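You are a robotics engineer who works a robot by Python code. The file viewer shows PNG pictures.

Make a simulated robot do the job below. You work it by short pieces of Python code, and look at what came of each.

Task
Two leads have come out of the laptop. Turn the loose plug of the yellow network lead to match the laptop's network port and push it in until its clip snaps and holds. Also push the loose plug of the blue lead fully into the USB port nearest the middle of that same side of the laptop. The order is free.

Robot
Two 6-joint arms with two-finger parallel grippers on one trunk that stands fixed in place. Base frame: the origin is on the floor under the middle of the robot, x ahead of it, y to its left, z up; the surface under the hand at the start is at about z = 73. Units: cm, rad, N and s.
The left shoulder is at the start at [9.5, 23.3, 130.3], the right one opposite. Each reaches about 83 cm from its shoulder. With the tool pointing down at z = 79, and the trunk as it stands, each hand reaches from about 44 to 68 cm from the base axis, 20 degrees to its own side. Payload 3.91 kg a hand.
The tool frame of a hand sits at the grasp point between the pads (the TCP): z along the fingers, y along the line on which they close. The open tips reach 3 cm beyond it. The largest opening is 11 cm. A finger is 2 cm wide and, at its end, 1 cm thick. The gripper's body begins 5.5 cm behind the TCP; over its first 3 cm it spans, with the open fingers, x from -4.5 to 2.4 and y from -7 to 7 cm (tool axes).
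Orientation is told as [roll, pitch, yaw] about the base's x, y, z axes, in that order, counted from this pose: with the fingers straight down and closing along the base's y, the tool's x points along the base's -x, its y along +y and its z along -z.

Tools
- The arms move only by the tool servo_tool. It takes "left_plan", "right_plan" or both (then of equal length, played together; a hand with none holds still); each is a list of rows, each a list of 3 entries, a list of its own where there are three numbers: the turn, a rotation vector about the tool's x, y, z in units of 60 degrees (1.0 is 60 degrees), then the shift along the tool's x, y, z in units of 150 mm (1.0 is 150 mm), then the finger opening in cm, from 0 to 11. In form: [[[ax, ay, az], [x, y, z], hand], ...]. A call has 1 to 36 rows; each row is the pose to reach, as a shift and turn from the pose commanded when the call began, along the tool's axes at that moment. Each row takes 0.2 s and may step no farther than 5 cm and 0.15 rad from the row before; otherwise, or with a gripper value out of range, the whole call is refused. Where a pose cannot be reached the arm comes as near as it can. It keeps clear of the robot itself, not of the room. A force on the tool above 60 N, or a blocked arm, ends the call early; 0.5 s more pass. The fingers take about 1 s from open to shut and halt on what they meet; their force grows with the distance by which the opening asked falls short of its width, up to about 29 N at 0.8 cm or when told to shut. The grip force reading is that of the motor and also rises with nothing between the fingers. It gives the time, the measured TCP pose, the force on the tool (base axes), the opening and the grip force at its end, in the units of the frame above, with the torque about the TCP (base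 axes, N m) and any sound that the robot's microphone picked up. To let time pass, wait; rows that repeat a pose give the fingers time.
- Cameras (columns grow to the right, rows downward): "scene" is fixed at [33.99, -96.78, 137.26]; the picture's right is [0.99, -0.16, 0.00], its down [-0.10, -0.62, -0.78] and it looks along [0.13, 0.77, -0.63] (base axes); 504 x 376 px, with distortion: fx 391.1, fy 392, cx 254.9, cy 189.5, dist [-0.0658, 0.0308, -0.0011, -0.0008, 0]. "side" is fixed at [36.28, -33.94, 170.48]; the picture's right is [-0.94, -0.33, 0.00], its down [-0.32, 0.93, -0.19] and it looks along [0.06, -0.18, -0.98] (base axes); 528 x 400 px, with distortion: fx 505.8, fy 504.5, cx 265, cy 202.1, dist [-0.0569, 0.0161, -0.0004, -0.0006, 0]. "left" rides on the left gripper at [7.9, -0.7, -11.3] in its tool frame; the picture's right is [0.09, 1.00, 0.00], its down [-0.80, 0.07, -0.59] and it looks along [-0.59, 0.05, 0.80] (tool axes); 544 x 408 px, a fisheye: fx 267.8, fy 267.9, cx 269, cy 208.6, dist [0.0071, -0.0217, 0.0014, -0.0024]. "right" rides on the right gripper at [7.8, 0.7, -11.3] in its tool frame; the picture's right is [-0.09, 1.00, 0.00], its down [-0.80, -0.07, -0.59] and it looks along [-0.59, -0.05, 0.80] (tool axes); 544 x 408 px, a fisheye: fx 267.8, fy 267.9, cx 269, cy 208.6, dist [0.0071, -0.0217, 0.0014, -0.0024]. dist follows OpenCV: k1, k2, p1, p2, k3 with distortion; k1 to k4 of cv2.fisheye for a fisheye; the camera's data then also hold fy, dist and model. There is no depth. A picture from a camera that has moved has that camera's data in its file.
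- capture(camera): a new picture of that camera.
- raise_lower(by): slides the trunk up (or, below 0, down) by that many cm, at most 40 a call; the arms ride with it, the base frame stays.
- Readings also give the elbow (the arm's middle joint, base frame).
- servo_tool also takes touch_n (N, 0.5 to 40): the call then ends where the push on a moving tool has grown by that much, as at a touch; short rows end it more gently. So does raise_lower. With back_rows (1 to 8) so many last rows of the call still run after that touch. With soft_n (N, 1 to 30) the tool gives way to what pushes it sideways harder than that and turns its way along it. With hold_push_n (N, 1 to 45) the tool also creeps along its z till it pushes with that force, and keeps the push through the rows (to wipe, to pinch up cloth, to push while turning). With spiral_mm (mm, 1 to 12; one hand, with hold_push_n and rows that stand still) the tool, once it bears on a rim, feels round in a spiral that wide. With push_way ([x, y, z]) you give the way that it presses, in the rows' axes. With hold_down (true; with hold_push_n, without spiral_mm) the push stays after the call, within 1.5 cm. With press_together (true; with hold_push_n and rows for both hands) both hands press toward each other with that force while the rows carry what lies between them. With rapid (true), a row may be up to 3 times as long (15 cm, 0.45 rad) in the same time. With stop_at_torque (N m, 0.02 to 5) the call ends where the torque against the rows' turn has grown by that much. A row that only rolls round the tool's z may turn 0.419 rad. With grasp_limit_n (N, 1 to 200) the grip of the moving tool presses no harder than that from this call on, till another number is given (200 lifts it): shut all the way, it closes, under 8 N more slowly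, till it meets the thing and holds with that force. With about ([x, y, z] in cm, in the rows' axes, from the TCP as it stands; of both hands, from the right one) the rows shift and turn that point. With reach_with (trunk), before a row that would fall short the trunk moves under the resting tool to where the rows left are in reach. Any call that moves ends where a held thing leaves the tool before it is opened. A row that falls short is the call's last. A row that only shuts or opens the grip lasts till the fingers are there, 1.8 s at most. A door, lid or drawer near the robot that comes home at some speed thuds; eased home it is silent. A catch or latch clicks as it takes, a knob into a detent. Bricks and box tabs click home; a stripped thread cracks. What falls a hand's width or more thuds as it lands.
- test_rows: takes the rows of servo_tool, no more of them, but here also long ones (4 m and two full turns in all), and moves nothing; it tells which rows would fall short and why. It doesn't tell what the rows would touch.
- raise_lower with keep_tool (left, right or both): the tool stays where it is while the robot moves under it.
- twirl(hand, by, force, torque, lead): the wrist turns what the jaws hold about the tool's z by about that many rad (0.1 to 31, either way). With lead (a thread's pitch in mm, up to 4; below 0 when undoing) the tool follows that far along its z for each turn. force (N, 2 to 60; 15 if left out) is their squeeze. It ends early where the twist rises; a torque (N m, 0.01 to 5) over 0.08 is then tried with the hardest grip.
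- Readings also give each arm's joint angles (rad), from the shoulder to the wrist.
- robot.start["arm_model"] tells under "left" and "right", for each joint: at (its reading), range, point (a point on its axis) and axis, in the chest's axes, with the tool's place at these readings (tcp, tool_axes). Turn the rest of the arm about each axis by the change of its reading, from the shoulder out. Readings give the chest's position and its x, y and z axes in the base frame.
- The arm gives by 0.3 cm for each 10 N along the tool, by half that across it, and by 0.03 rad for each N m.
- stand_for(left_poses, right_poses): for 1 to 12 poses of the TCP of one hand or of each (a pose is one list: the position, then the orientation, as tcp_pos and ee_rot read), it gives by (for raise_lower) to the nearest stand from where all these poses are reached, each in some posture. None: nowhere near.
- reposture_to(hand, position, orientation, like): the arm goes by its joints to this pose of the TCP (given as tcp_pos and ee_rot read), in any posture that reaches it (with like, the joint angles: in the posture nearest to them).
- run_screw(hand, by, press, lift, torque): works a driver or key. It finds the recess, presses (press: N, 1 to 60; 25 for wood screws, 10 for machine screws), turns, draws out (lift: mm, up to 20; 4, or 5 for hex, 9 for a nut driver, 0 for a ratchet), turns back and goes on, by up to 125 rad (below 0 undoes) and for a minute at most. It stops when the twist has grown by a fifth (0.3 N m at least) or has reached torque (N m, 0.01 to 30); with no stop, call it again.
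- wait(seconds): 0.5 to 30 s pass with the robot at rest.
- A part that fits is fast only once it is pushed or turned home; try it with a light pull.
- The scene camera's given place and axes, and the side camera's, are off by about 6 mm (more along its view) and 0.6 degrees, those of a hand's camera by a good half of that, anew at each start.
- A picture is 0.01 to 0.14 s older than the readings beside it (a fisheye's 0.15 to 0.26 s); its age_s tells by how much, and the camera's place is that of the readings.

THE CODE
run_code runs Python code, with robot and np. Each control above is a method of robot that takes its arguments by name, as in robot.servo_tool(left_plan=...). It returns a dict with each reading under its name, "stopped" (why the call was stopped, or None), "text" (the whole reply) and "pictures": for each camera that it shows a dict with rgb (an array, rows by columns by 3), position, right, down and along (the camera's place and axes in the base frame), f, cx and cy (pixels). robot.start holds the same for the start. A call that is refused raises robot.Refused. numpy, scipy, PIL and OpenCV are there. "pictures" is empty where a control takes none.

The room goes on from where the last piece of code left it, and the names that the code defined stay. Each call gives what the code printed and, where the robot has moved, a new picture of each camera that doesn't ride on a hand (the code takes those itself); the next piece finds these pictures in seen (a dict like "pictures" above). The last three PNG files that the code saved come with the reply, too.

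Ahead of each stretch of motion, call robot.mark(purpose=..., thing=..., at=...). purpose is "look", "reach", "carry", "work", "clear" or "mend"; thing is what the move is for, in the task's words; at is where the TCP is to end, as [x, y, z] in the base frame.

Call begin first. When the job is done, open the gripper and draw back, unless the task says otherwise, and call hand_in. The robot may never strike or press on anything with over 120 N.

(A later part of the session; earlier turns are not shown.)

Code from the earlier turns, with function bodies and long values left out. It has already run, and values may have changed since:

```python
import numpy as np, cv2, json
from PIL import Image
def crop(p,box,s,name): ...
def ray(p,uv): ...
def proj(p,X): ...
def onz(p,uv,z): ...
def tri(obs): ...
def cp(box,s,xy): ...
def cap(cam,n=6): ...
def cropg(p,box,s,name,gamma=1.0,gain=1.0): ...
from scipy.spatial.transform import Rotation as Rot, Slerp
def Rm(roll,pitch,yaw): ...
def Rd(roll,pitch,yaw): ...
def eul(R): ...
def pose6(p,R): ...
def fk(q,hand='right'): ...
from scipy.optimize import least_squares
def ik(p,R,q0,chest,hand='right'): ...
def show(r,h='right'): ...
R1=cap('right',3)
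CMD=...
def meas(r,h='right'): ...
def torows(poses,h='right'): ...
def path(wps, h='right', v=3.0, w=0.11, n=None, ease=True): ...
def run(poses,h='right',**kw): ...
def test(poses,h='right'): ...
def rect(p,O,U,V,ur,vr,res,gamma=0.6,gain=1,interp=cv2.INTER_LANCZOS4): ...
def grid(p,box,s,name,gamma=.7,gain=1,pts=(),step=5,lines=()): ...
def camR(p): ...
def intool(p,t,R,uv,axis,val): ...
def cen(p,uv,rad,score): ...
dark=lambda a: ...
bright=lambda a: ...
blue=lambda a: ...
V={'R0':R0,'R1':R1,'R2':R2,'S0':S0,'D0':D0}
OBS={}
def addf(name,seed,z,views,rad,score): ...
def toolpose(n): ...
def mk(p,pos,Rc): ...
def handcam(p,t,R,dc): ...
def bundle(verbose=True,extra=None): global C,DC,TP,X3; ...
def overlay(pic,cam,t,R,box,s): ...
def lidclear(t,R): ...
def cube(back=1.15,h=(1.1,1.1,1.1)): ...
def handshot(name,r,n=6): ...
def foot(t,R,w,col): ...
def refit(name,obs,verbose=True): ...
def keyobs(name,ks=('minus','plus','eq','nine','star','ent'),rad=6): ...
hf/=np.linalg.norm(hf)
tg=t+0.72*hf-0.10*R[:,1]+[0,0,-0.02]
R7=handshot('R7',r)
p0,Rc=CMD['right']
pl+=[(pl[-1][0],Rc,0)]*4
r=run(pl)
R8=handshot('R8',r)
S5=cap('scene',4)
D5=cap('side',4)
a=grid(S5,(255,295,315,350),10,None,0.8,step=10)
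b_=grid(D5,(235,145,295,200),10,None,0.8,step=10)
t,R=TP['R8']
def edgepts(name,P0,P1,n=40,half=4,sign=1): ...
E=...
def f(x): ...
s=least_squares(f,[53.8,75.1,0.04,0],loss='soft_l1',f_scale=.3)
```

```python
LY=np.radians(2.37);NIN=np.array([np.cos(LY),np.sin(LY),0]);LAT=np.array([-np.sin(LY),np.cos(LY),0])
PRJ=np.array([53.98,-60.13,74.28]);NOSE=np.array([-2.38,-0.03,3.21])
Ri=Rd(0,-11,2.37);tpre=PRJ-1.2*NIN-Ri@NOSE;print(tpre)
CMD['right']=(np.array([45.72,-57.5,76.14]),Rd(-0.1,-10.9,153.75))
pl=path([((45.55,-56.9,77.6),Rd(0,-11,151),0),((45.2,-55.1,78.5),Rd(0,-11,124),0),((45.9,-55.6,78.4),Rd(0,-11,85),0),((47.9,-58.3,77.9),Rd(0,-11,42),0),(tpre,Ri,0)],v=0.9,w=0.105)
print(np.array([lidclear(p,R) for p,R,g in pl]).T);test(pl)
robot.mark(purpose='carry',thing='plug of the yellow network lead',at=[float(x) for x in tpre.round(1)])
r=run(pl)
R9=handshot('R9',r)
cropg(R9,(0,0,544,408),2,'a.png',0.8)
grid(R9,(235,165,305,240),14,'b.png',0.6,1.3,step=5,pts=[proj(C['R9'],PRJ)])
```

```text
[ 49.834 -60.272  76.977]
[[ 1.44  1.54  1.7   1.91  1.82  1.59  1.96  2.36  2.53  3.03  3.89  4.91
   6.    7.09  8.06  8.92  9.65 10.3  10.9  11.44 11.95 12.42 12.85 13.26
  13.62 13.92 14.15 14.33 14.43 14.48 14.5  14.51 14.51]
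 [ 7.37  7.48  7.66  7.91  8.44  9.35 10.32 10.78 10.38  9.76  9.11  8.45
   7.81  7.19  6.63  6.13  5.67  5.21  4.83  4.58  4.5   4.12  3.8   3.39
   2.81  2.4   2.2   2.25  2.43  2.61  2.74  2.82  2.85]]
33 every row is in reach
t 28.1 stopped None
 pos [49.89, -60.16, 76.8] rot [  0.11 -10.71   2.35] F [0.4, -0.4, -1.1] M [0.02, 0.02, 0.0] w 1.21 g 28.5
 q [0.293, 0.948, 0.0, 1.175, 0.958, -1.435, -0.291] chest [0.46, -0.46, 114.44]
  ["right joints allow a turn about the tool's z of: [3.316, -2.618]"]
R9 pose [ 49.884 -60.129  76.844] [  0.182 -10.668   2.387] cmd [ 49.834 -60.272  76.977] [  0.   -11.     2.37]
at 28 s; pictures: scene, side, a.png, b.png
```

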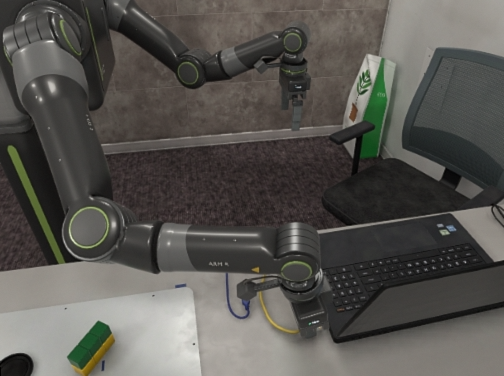

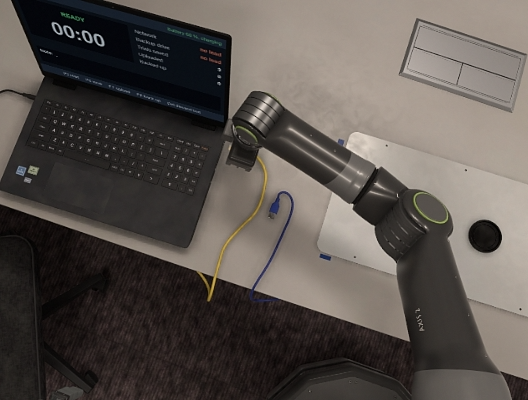

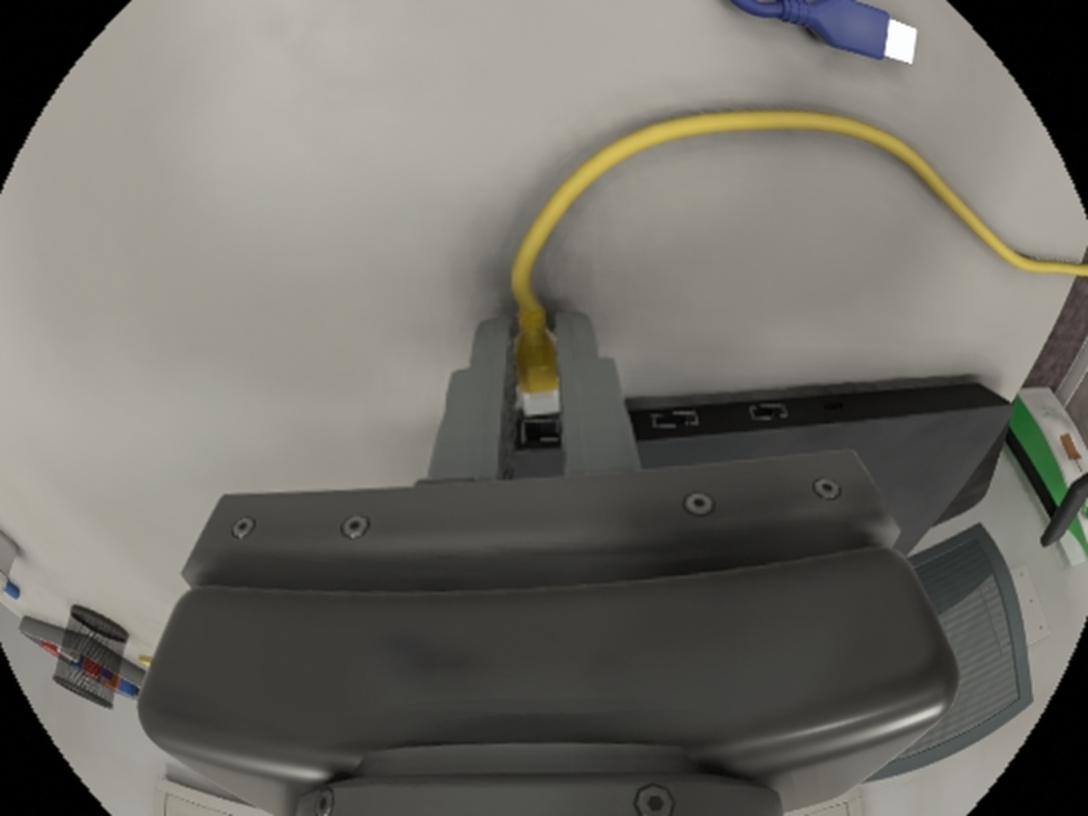

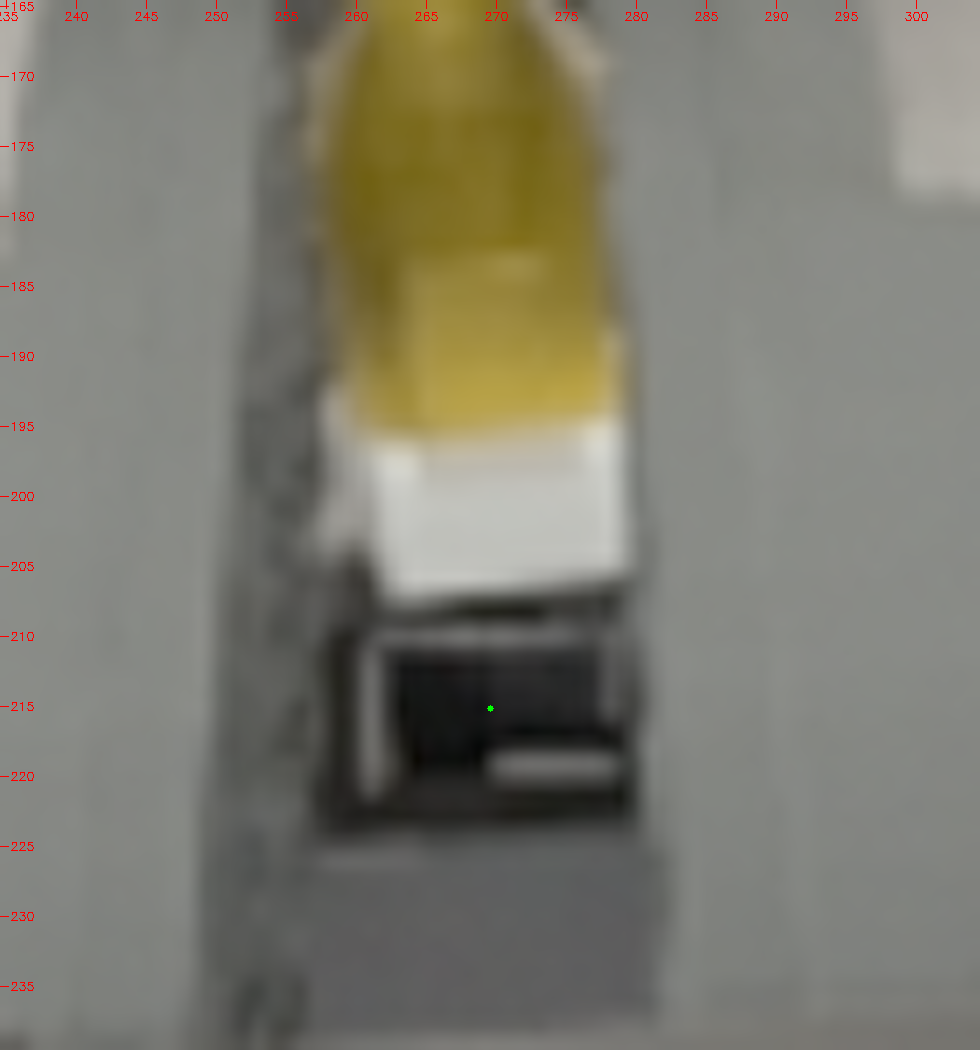

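```python
a=grid(R9,(318,195,358,225),16,None,0.5,1.5,step=5,pts=[proj(C['R9'],X3['hdmic'])]);b_=grid(R9,(365,190,425,220),16,None,0.5,1.5,step=5,pts=[proj(C['R9'],X3['usbc'])])
Image.fromarray(np.hstack([a,b_])).save('a.png')
grid(R9,(355,0,470,45),10,'b.png',0.9,1.0,step=10)
print(proj(C['R9'],[X3['hdmic'],X3['usbc'],PRJ]))
E['R9']=edgepts('R9',(53.62,-51+-3.5,75.11),(53.25,-42,75.11),half=3)
e=E['R9'];print(np.array([onz(C['R9'],u,75.11)-[53.812,-56,0] for u in e])@NIN)
t,R=TP['R9']
def attoolz(cam,t,R,uv,P,n):
    o=R.T@(cam['position']-t);d=R.T@ray(cam,uv);return o+d*((P-o)@n)/(d@n)
dn=np.array([np.sin(np.radians(11)),0,np.cos(np.radians(11))])
for uv in [(262.2,207.5),(279.3,205.8),(261.3,196.3),(278.8,194.7)]:
    q=attoolz(C['R9'],t,R,uv,np.array([-2.46,0,2.81]),dn);W=t+R@(q+0.41*dn)-PRJ;print(q,W@NIN,W@LAT,W[2])
```

```text
[[336.768 209.6  ]
 [383.854 206.036]
 [269.553 215.097]]
[-0.083 -0.062 -0.063 -0.102 -0.078 -0.045 -0.066 -0.084 -0.054 -0.057
 -0.082 -0.087 -0.068 -0.075 -0.109 -0.081 -0.072 -0.102 -0.074 -0.039
 -0.044 -0.096 -0.061 -0.077 -0.065 -0.049 -0.041 -0.09  -0.122 -0.093
 -0.095 -0.08  -0.064 -0.067 -0.106 -0.121 -0.094 -0.091 -0.089 -0.067]
[-2.518 -0.581  2.821] -1.0976322986813365 -0.39941211099670226 -0.15392994529373993
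[-2.479  0.55   2.814] -1.13807684706526 0.7319899719144317 -0.1501672002059422
[-1.498 -0.529  2.623] -2.1368091512619407 -0.34807279370372207 -0.1477477816747239
[-1.476  0.579  2.619] -2.1596935757467453 0.7595170947823817 -0.14416105820983205
at 28 s; pictures: a.png, b.png
```

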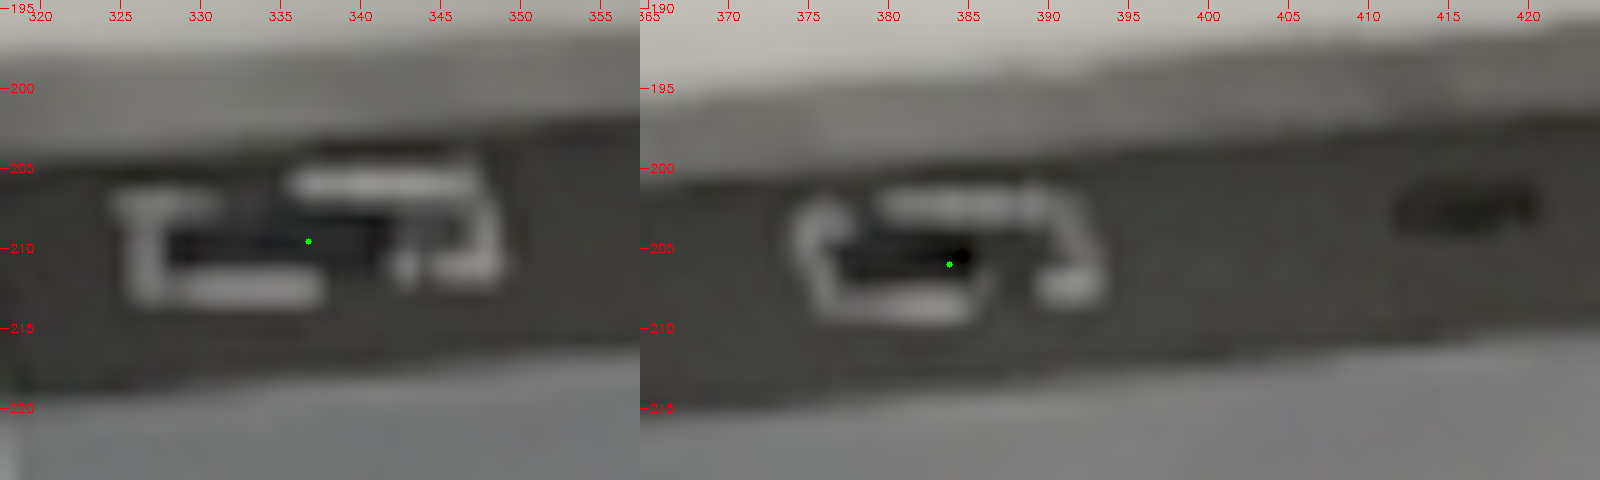

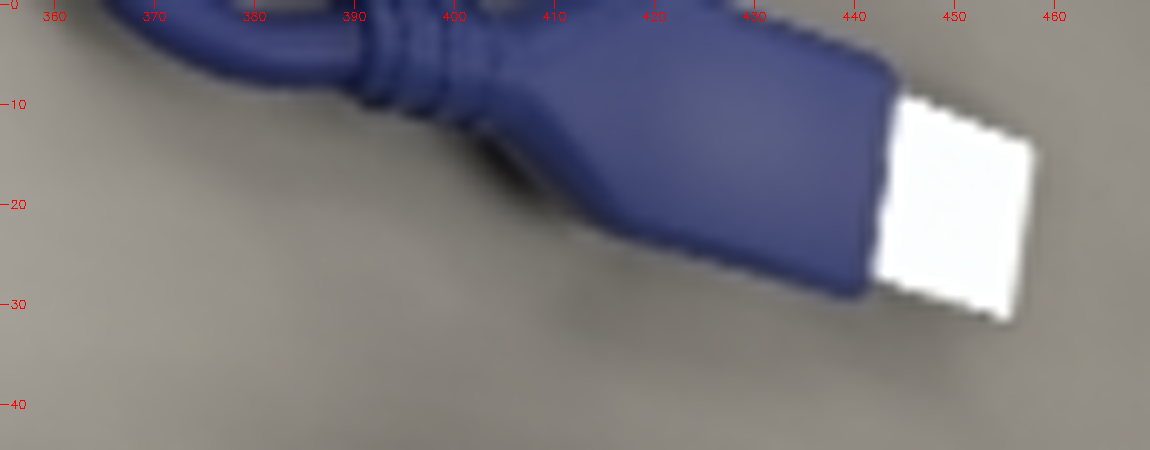

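```python
p0,Rc=CMD['right'];ZU=np.array([0,0,1.])
cor=-0.16*LAT+0.11*ZU
Rc2=Rot.from_rotvec(np.radians(-0.3)*LAT).as_matrix()@Rc
pl=[(p0+cor*k+NIN*d,Rc2 if k==1 else Rc,0) for k,d in ((0.5,0.15),(1,0.4),(1,0.65),(1,0.85),(1,1.0),(1,1.15),(1,1.3),(1,1.45),(1,1.6))]
robot.mark(purpose='work',thing='plug of the yellow network lead into the network port',at=[float(x) for x in (p0+cor+2.25*NIN).round(1)])
r=run(pl,touch_n=6)
def nosepos(name,N=None,P=None):
    N=NOSE if N is None else N;P=PRJ if P is None else P
    t,R=TP[name];W=t+R@N-P;print('nose: depth %.2f lat %.2f up %.2f'%(W@NIN,W@LAT,W[2]))
NOSE=np.array([-2.42,-0.015,3.21])
R10=handshot('R10',r);nosepos('R10')
grid(R10,(235,165,305,240),14,'b.png',0.6,1.3,step=5,pts=[proj(C['R10'],PRJ)])
grid(R10,(300,170,420,230),10,'a.png',0.5,1.3,step=5,pts=proj(C['R10'],[X3['hdmic'],X3['usbc']]))
```

```text
t 30.4 stopped None
 pos [51.34, -60.23, 76.84] rot [  0.11 -11.12   2.35] F [-0.6, 0.3, 0.0] M [-0.04, 0.01, 0.0] w 1.21 g 29.2
 q [0.351, 0.923, 0.0, 1.108, 0.93, -1.433, -0.325] chest [0.47, -0.46, 114.44]
  ["right joints allow a turn about the tool's z of: [3.316, -2.618]"]
R10 pose [ 51.391 -60.318  76.872] [  0.163 -11.115   2.402] cmd [ 51.439 -60.365  77.087] [  0.   -11.3    2.37]
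nose: depth 0.40 lat -0.09 up -0.09
at 30 s; pictures: scene, side, b.png, a.png
```

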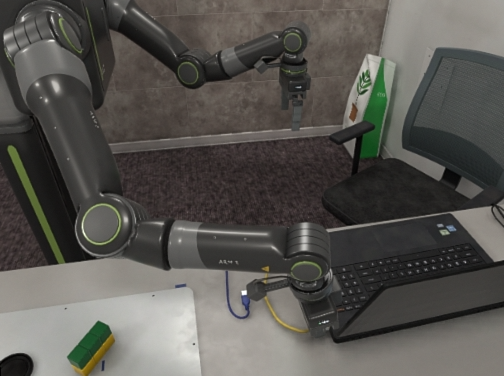

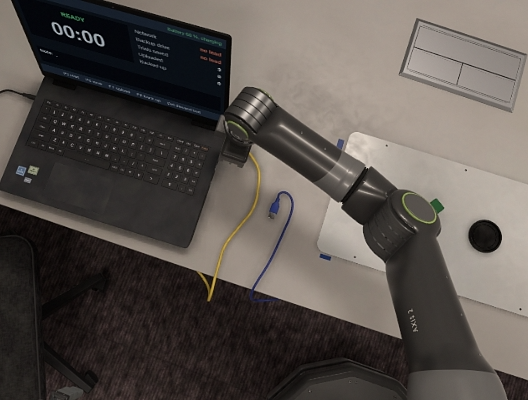

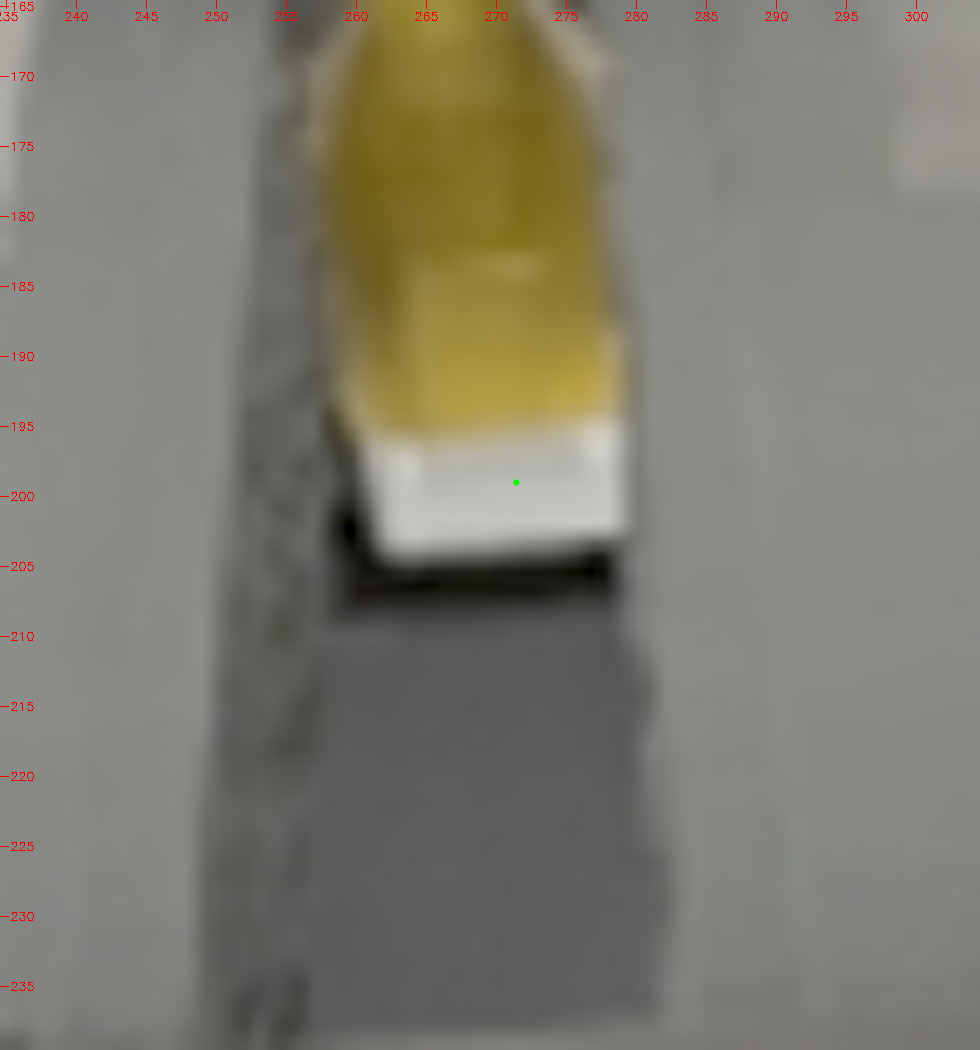

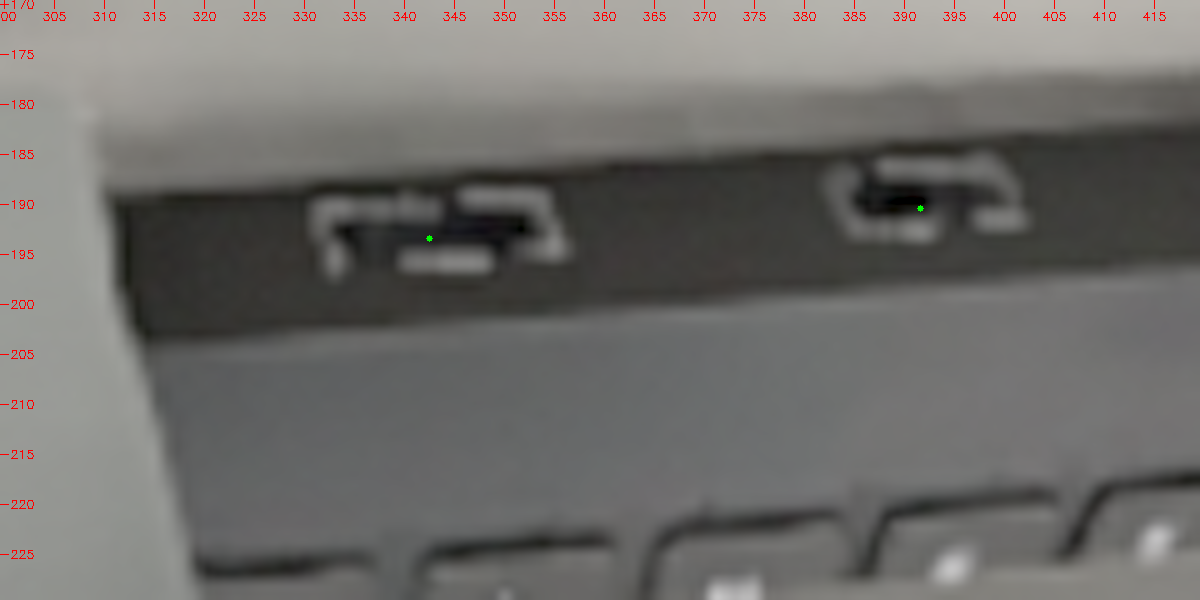

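```python
p0,Rc=CMD['right']
pl=[(p0+NIN*d,Rc,0) for d in np.arange(0.12,1.0,0.11)]
r=run(pl,touch_n=16)
R11=handshot('R11',r);nosepos('R11')
grid(R11,(235,150,305,225),14,'b.png',0.6,1.3,step=5,pts=[proj(C['R11'],PRJ)])
grid(R11,(300,160,420,230),10,'a.png',0.5,1.3,step=5,pts=proj(C['R11'],[X3['hdmic'],X3['usbc'],X3['minus'],X3['plus'],X3['eq']]))
D=cap('side',3);cropg(D,(110,20,240,110),7,'c.png',0.7)
```

```text
t 32.2 stopped None
 pos [52.05, -60.26, 76.91] rot [  0.29 -10.71   2.46] F [-5.7, 2.0, -0.9] M [-0.06, -0.01, -0.01] w 1.21 g 29.5
 q [0.384, 0.908, 0.0, 1.07, 0.906, -1.442, -0.339] chest [0.37, -0.33, 114.48]
  ["right joints allow a turn about the tool's z of: [3.316, -2.618]", 'heard: snap']
R11 pose [ 52.127 -60.285  76.863] [  0.267 -10.717   2.436] cmd [ 52.328 -60.328  77.087] [  0.   -11.3    2.37]
nose: depth 1.12 lat -0.07 up -0.12
at 32 s; pictures: scene, side, b.png, a.png, c.png
```

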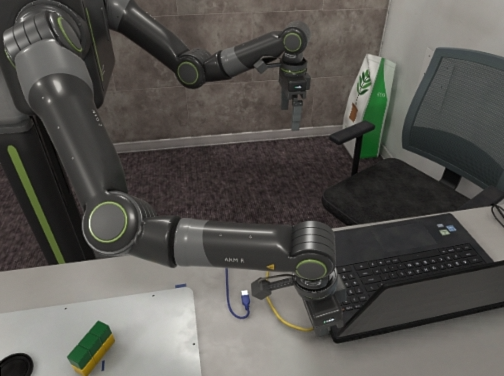

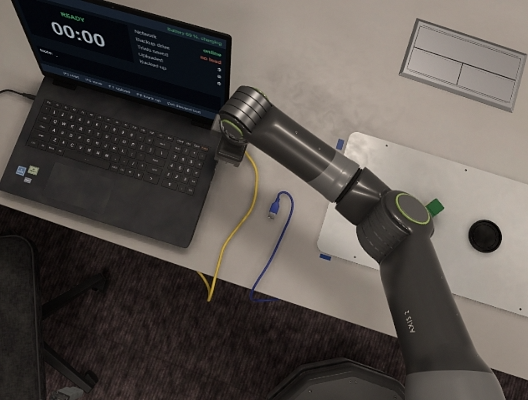

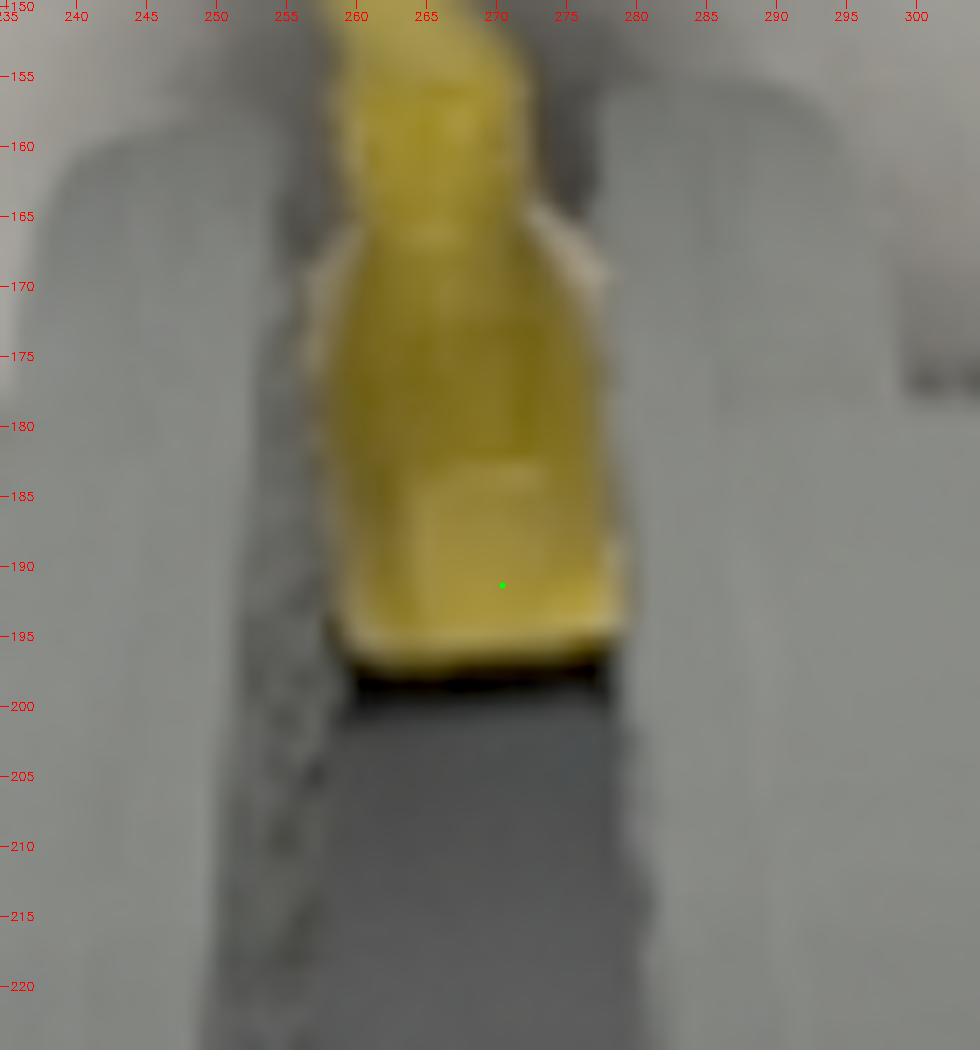

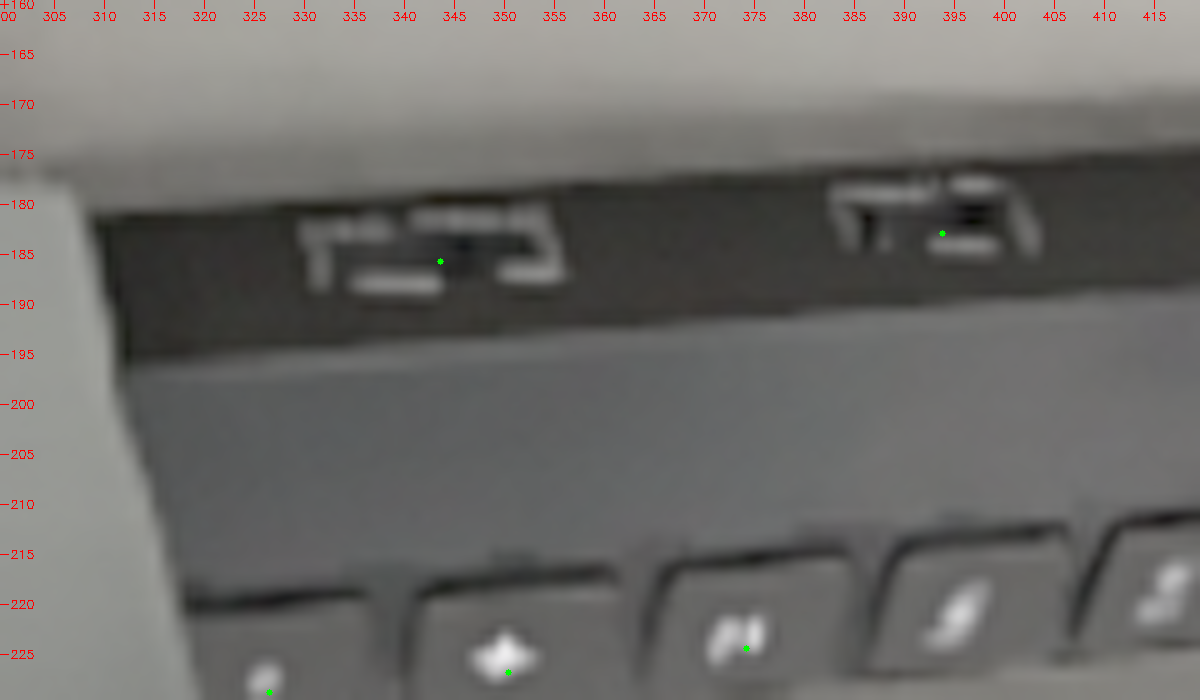

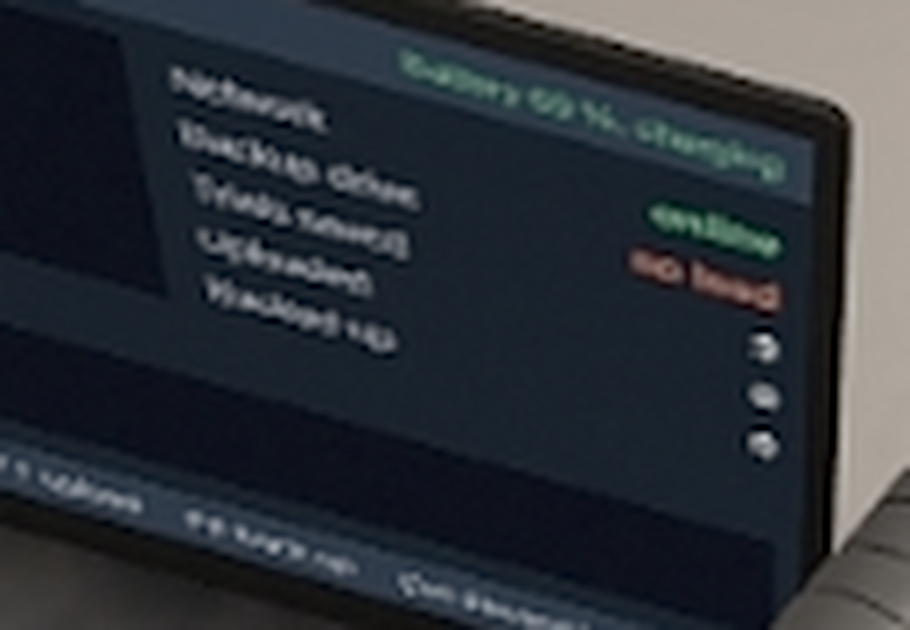

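```python
p0,Rc=CMD['right']
pl=[(p0-NIN*d,Rc,0) for d in (0.12,0.24,0.34,0.34,0.34)]
robot.mark(purpose='work',thing='light pull on the yellow plug to try its clip',at=[52.0,-60.3,76.9])
r=run(pl)
R12=handshot('R12',r);nosepos('R12')
a=grid(R11,(245,170,295,215),12,None,0.6,1.3,step=5);b_=grid(R12,(245,170,295,215),12,None,0.6,1.3,step=5)
Image.fromarray(np.hstack([a,b_])).save('a.png')
D=cap('side',4);S=cap('scene',4)
a=grid(D,(255,180,305,235),10,None,0.9,step=10);b_=grid(S,(215,275,270,330),10,None,0.9,step=10)
Image.fromarray(np.hstack([a,b_])).save('b.png')
grid(R1,(180,188,240,218),18,'c.png',0.9,step=5)
```

```text
t 33.4 stopped None
 pos [52.04, -60.25, 76.91] rot [  0.23 -11.     2.41] F [2.9, 0.0, -1.8] M [-0.01, 0.06, -0.05] w 1.21 g 29.0
 q [0.375, 0.913, 0.0, 1.086, 0.911, -1.438, -0.33] chest [0.66, -0.35, 114.49]
  ["right joints allow a turn about the tool's z of: [3.316, -2.618]"]
R12 pose [ 52.098 -60.323  76.879] [  0.14  -11.007   2.437] cmd [ 51.988 -60.343  77.087] [  0.   -11.3    2.37]
nose: depth 1.10 lat -0.12 up -0.09
at 33 s; pictures: scene, side, a.png, b.png, c.png
```

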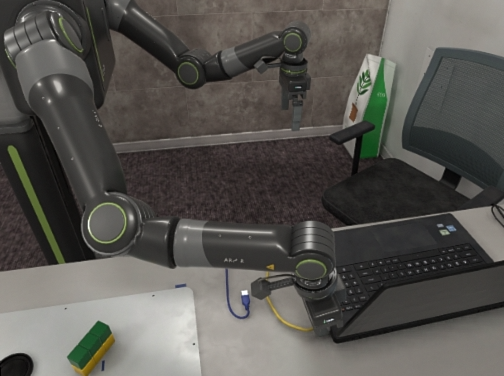

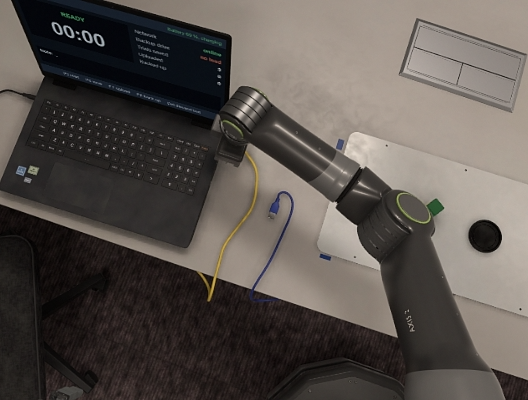

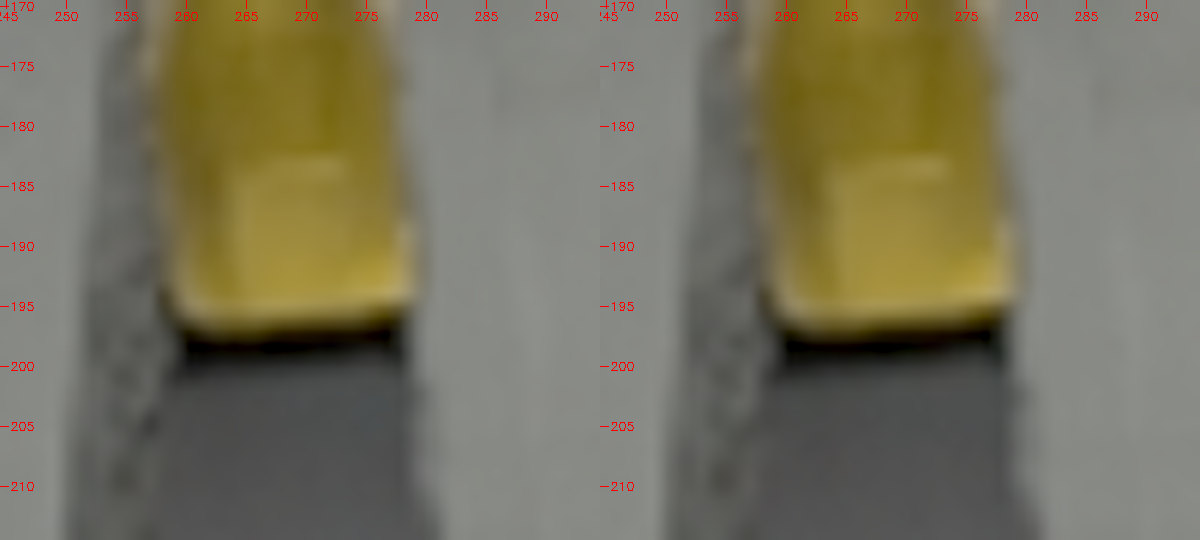

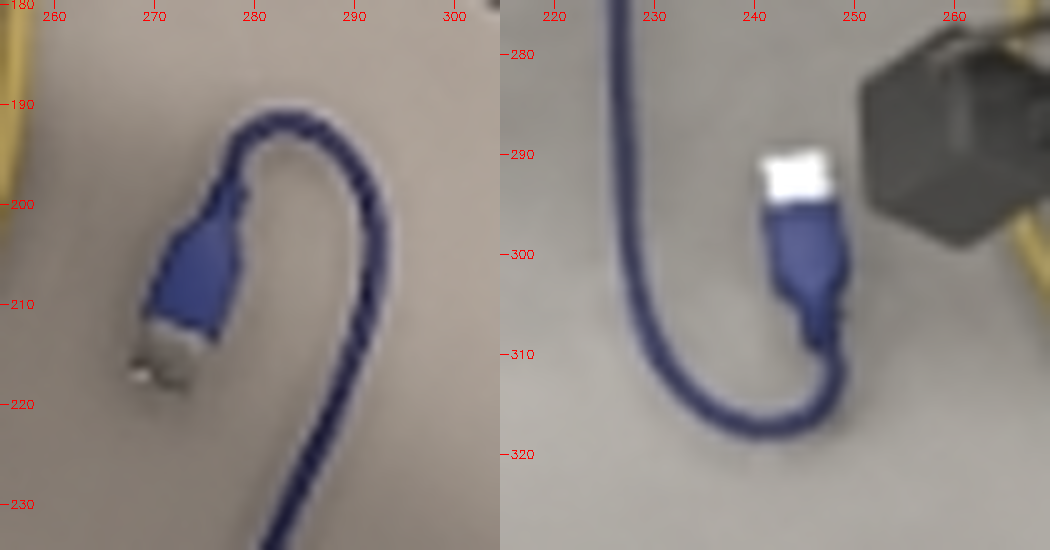

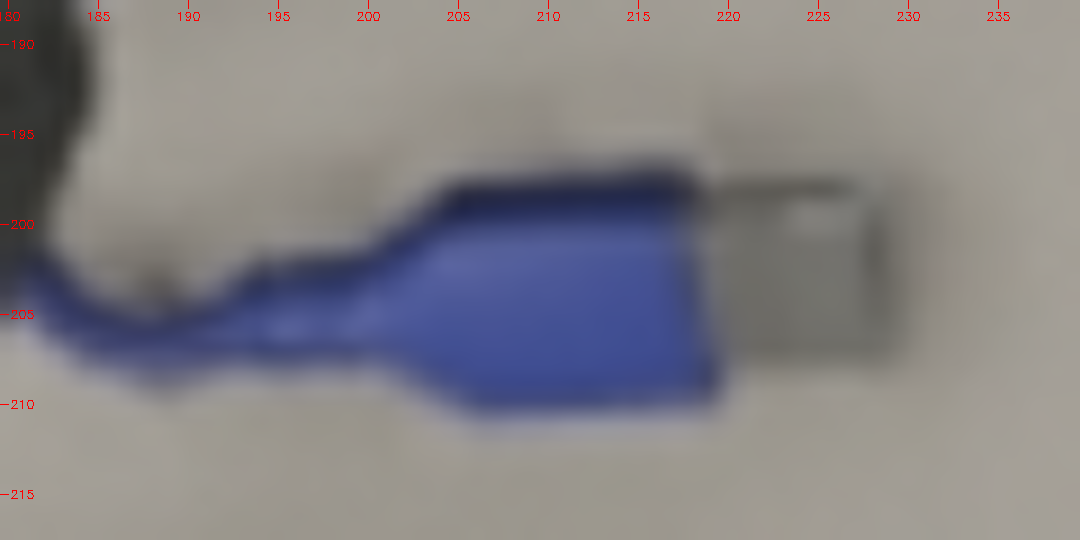

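```python
for k in ('R5','R6','R7','R8','R12'): 
    pass
Vall=dict(V);V={k:Vall[k] for k in ('R0','R1','R2','S0','D0','R3','R4','R9','R10','R11')}
TPall=dict(TP);Call=dict(C)
OBS['rjc']['R9']=(269.7,214.8);OBS['hdmic'].update(R9=(337.0,209.2),R10=(343.2,192.9),R11=(342.7,184.7));OBS['usbc'].update(R9=(383.8,205.3),R10=(392.1,189.4),R11=(393.1,181.5))
for k in ('minus','plus','eq','ent'): OBS[k]['R11']=cen(R11,proj(C['R11'],X3[k])+[0,-1],4,bright);print(k,OBS[k]['R11'])
OBS['uFm']={'R9':(457.9,14.2),'S0':(240.6,290.4),'R1':(228.8,198.6)}
OBS['uFp']={'R9':(455.7,31.5),'S0':(247.2,289.6),'R1':(229.6,207.6)}
OBS['uRm']={'R9':(444.6,8.8),'S0':(241.2,295.0)}
OBS['uRp']={'R9':(442.0,27.0),'S0':(247.8,294.4),'R1':(219.6,207.9)}
bundle()
ims=[rect(C[n],(40,-51.5,73.4),(1,0,0),(0,1,0),(-5,4),(-5,4),0.02,0.9) for n in('R9','R1','D0')]
Image.fromarray(np.hstack(ims)).save('a.png')
```

```text
minus [325.954 227.653]
plus [349.825 225.217]
eq [373.363 223.181]
ent [395.455 221.123]
dc [ 0.036  0.004 -0.112] [-0.371  0.01  -0.003] cost 17.738449350885595 288
R0 [-0.026  0.021 -0.004] [ 0.045  0.017 -0.03 ]
R1 [ 0.034 -0.012  0.04 ] [-0.038 -0.026  0.013]
R2 [-0.029 -0.02  -0.054] [-0.009  0.033  0.011]
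S0 [ 0.262  0.134 -0.321] [-0.063 -0.271 -0.169]
D0 [-0.174 -0.181 -0.133] [-0.123  0.055  0.173]
R3 [ 0.008  0.017 -0.031] [-0.006  0.01   0.007]
R4 [-0.003  0.007 -0.001] [ 0.004 -0.001 -0.004]
R9 [-0.013 -0.015  0.009] [-0.002 -0.01   0.024]
R10 [ 0.013 -0.035 -0.003] [-0.004 -0.001 -0.01 ]
R11 [0.014 0.038 0.046] [ 0.019 -0.011 -0.   ]
tape1 [ 27.835 -45.82   72.794] {'R0': (0.1, -0.3), 'R1': (-0.0, 0.1), 'S0': (0.1, -0.0)}
tape2 [ 32.152 -68.384  72.905] {'R0': (0.1, -0.1), 'R1': (-0.2, -0.0), 'D0': (-0.2, -0.0)}
dot1 [ 22.53  -47.676  73.18 ] {'R0': (0.0, -0.1), 'R1': (-0.0, 0.0), 'S0': (-0.0, 0.1), 'R3': (-0.0, 0.1)}
dot2 [ 29.874 -59.259  73.183] {'R1': (-0.1, -0.0), 'R0': (-0.0, -0.1), 'R3': (-0.1, 0.1)}
dot3 [ 23.23  -71.289  73.129] {'R0': (0.2, -0.2), 'R1': (-0.2, -0.0), 'D0': (-0.2, -0.2)}
orange [ 56.974 -57.972  75.208] {'R2': (0.2, -0.0), 'S0': (-0.1, 0.1), 'D0': (0.1, -0.4), 'R0': (0.1, 0.2), 'R3': (0.0, 0.0), 'R4': (0.0, -0.0)}
minus [ 56.896 -56.337  75.209] {'R2': (0.2, 0.1), 'S0': (-0.2, -0.1), 'D0': (-0.1, 0.1), 'R3': (-0.2, -0.1), 'R4': (0.1, -0.0), 'R11': (-0.0, -0.0)}
star [ 58.6   -56.449  75.206] {'R2': (-0.1, 0.0), 'S0': (-0.0, -0.1), 'D0': (-0.1, 0.0), 'R3': (0.0, -0.1), 'R4': (-0.0, 0.0)}
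plus [ 56.823 -54.598  75.209] {'R2': (0.2, -0.2), 'S0': (0.0, 0.0), 'D0': (-0.1, -0.2), 'R0': (0.0, 0.0), 'R3': (0.1, -0.1), 'R4': (0.1, 0.1), 'R11': (-0.1, 0.3)}
eq [ 56.751 -52.787  75.207] {'R2': (0.1, -0.2), 'S0': (0.1, 0.3), 'D0': (0.0, 0.0), 'R0': (-0.3, 0.1), 'R3': (-0.0, -0.0), 'R4': (-0.1, 0.1), 'R11': (0.1, 0.1)}
ent [ 56.697 -50.976  75.194] {'R2': (-0.2, 0.1), 'S0': (0.2, -0.2), 'D0': (-0.2, 0.1), 'R0': (0.0, 0.1), 'R3': (0.2, -0.2), 'R4': (0.1, -0.0), 'R11': (0.1, -0.0)}
nine [ 58.517 -54.546  75.203] {'R2': (-0.2, -0.0), 'S0': (-0.1, -0.0), 'D0': (-0.1, -0.0), 'R3': (0.1, -0.0), 'R4': (-0.1, 0.0)}
zero [ 60.839 -48.996  75.202] {'R2': (0.1, -0.0), 'S0': (0.2, 0.1), 'D0': (0.2, -0.1), 'R3': (0.1, 0.0), 'R4': (-0.1, -0.0)}
rjc [ 53.963 -60.127  74.272] {'R2': (-0.4, -0.4), 'R3': (-0.2, 0.3), 'R9': (0.1, 0.0)}
hdmic [ 53.786 -55.386  74.221] {'R2': (0.0, 0.0), 'R3': (-0.1, 0.1), 'R9': (-0.1, 0.0), 'R10': (-0.1, -0.1), 'R11': (0.2, -0.1)}
usbc [ 53.67  -51.775  74.193] {'R2': (0.0, -0.2), 'R3': (0.2, -0.1), 'R9': (0.1, 0.2), 'R10': (-0.1, 0.1), 'R11': (-0.0, 0.0)}
noseTL [ 43.09  -57.268  73.8  ] {'R2': (-0.1, -0.0), 'R3': (-0.1, 0.1), 'D0': (0.1, 0.3)}
noseTR [ 43.418 -56.165  73.885] {'R2': (0.0, -0.0), 'R3': (-0.3, -0.0), 'D0': (0.5, 0.3), 'R4': (0.1, 0.1)}
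noseRL [ 44.1   -57.576  73.879] {'R2': (-0.0, -0.0), 'R3': (-0.0, 0.0)}
clipL [ 45.516 -57.778  74.432] {'R2': (-0.1, 0.2), 'R3': (0.3, -0.2), 'R4': (-0.4, 0.0)}
clipR [ 45.715 -57.229  74.423] {'R2': (0.1, 0.1), 'R3': (0.1, -0.0), 'R4': (0.1, -0.1)}
neck [ 47.07  -57.913  73.406] {'R2': (0.1, 0.1), 'R3': (0.1, -0.1)}
uFm [ 39.766 -49.311  73.225] {'R9': (0.1, -0.1), 'S0': (0.5, 0.1), 'R1': (0.0, -0.0)}
uFp [ 40.912 -49.415  73.357] {'R9': (0.0, 0.2), 'S0': (-0.2, 0.2), 'R1': (-0.1, -0.1)}
uRm [ 39.721 -49.523  72.111] {'R9': (-0.0, 0.0), 'S0': (-0.0, -0.1)}
uRp [ 40.879 -50.527  73.454] {'R9': (-0.2, -0.3), 'S0': (-0.2, -0.3), 'R1': (0.4, 0.6)}
[[ 0.028 -0.759]
 [ 0.918  0.818]
 [ 0.523 -0.125]
 [-0.544  0.784]
 [ 0.203 -0.755]
 [-0.39   0.021]]
at 33 s; pictures: a.png
```

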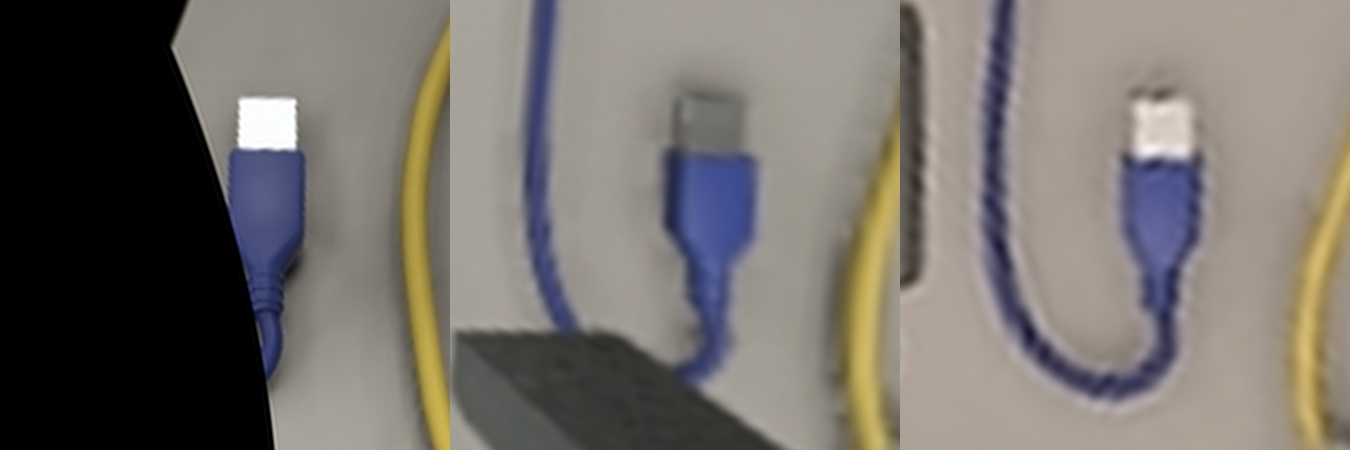

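```python
V=Vall|V;TP=TPall|TP;C=Call|C
p0,Rc=CMD['right']
CMD['right']=(np.array([52.0,-60.3,76.92]),Rc);p0=CMD['right'][0]
robot.mark(purpose='clear',thing='plug of the yellow network lead',at=[51.4,-60.2,78.7])
pl=[(p0,Rc,2.6)]*2+[(p0+np.array(d),Rc,2.6) for d in ((-0.1,0,0.35),(-0.3,0.03,1.0),(-0.6,0.1,1.8))]
r=run(pl)
Ru=Rd(0,-4,90)
tipU=np.array([40.35,-50.53-0.3-1.0,72.9+0.07]);tu=tipU-Ru@np.array([0,0,3.]);print(tu)
preu=tu+[0,-0.1,2.2]
pl=path([((48.5,-58.3,80.0),Rd(0,-9,20),2.6),((42.5,-53.3,79.7),Rd(0,-5,70),2.6),(preu,Ru,2.6)],v=1.6,w=0.11)
print(np.array([lidclear(p,R) for p,R,g in pl]).min(0));test(pl)
robot.mark(purpose='reach',thing='loose plug of the blue lead',at=[float(x) for x in tu.round(1)])
r=run(pl)
R13=handshot('R13',r)
cropg(R13,(0,0,544,408),2,'a.png',0.8)
grid(R13,(215,115,325,225),9,'b.png',0.8,1.2,step=10,pts=proj(C['R13'],[(39.76,-49.45,73.42),(40.94,-49.45,73.42),(39.76,-50.53,73.42),(40.94,-50.53,73.42)]))
```

```text
t 35.3 stopped None
 pos [51.39, -60.31, 78.86] rot [  0.23 -11.     2.41] F [0.0, 0.2, -0.4] M [0.0, -0.01, 0.01] w 2.6 g 0.1
 q [0.356, 0.949, 0.0, 1.145, 0.948, -1.471, -0.298] chest [0.46, -0.49, 114.38]
  ["right joints allow a turn about the tool's z of: [3.316, -2.618]"]
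[ 40.35  -52.039  75.963]
[13.47  1.37]
18 every row is in reach
t 39.2 stopped None
 pos [40.26, -51.99, 78.15] rot [ 0.23 -3.95 89.9 ] F [0.2, 0.1, 0.7] M [-0.01, -0.04, -0.02] w 2.6 g 0.1
 q [0.037, 1.026, 0.0, 1.641, 1.098, -1.641, -1.496] chest [0.41, -0.48, 114.38]
  ["right joints allow a turn about the tool's z of: [4.363, -1.396]"]
R13 pose [ 40.335 -52.049  78.277] [ 0.284 -3.933 89.925] cmd [ 40.35  -52.139  78.163] [-0. -4. 90.]
at 39 s; pictures: scene, side, a.png, b.png
```

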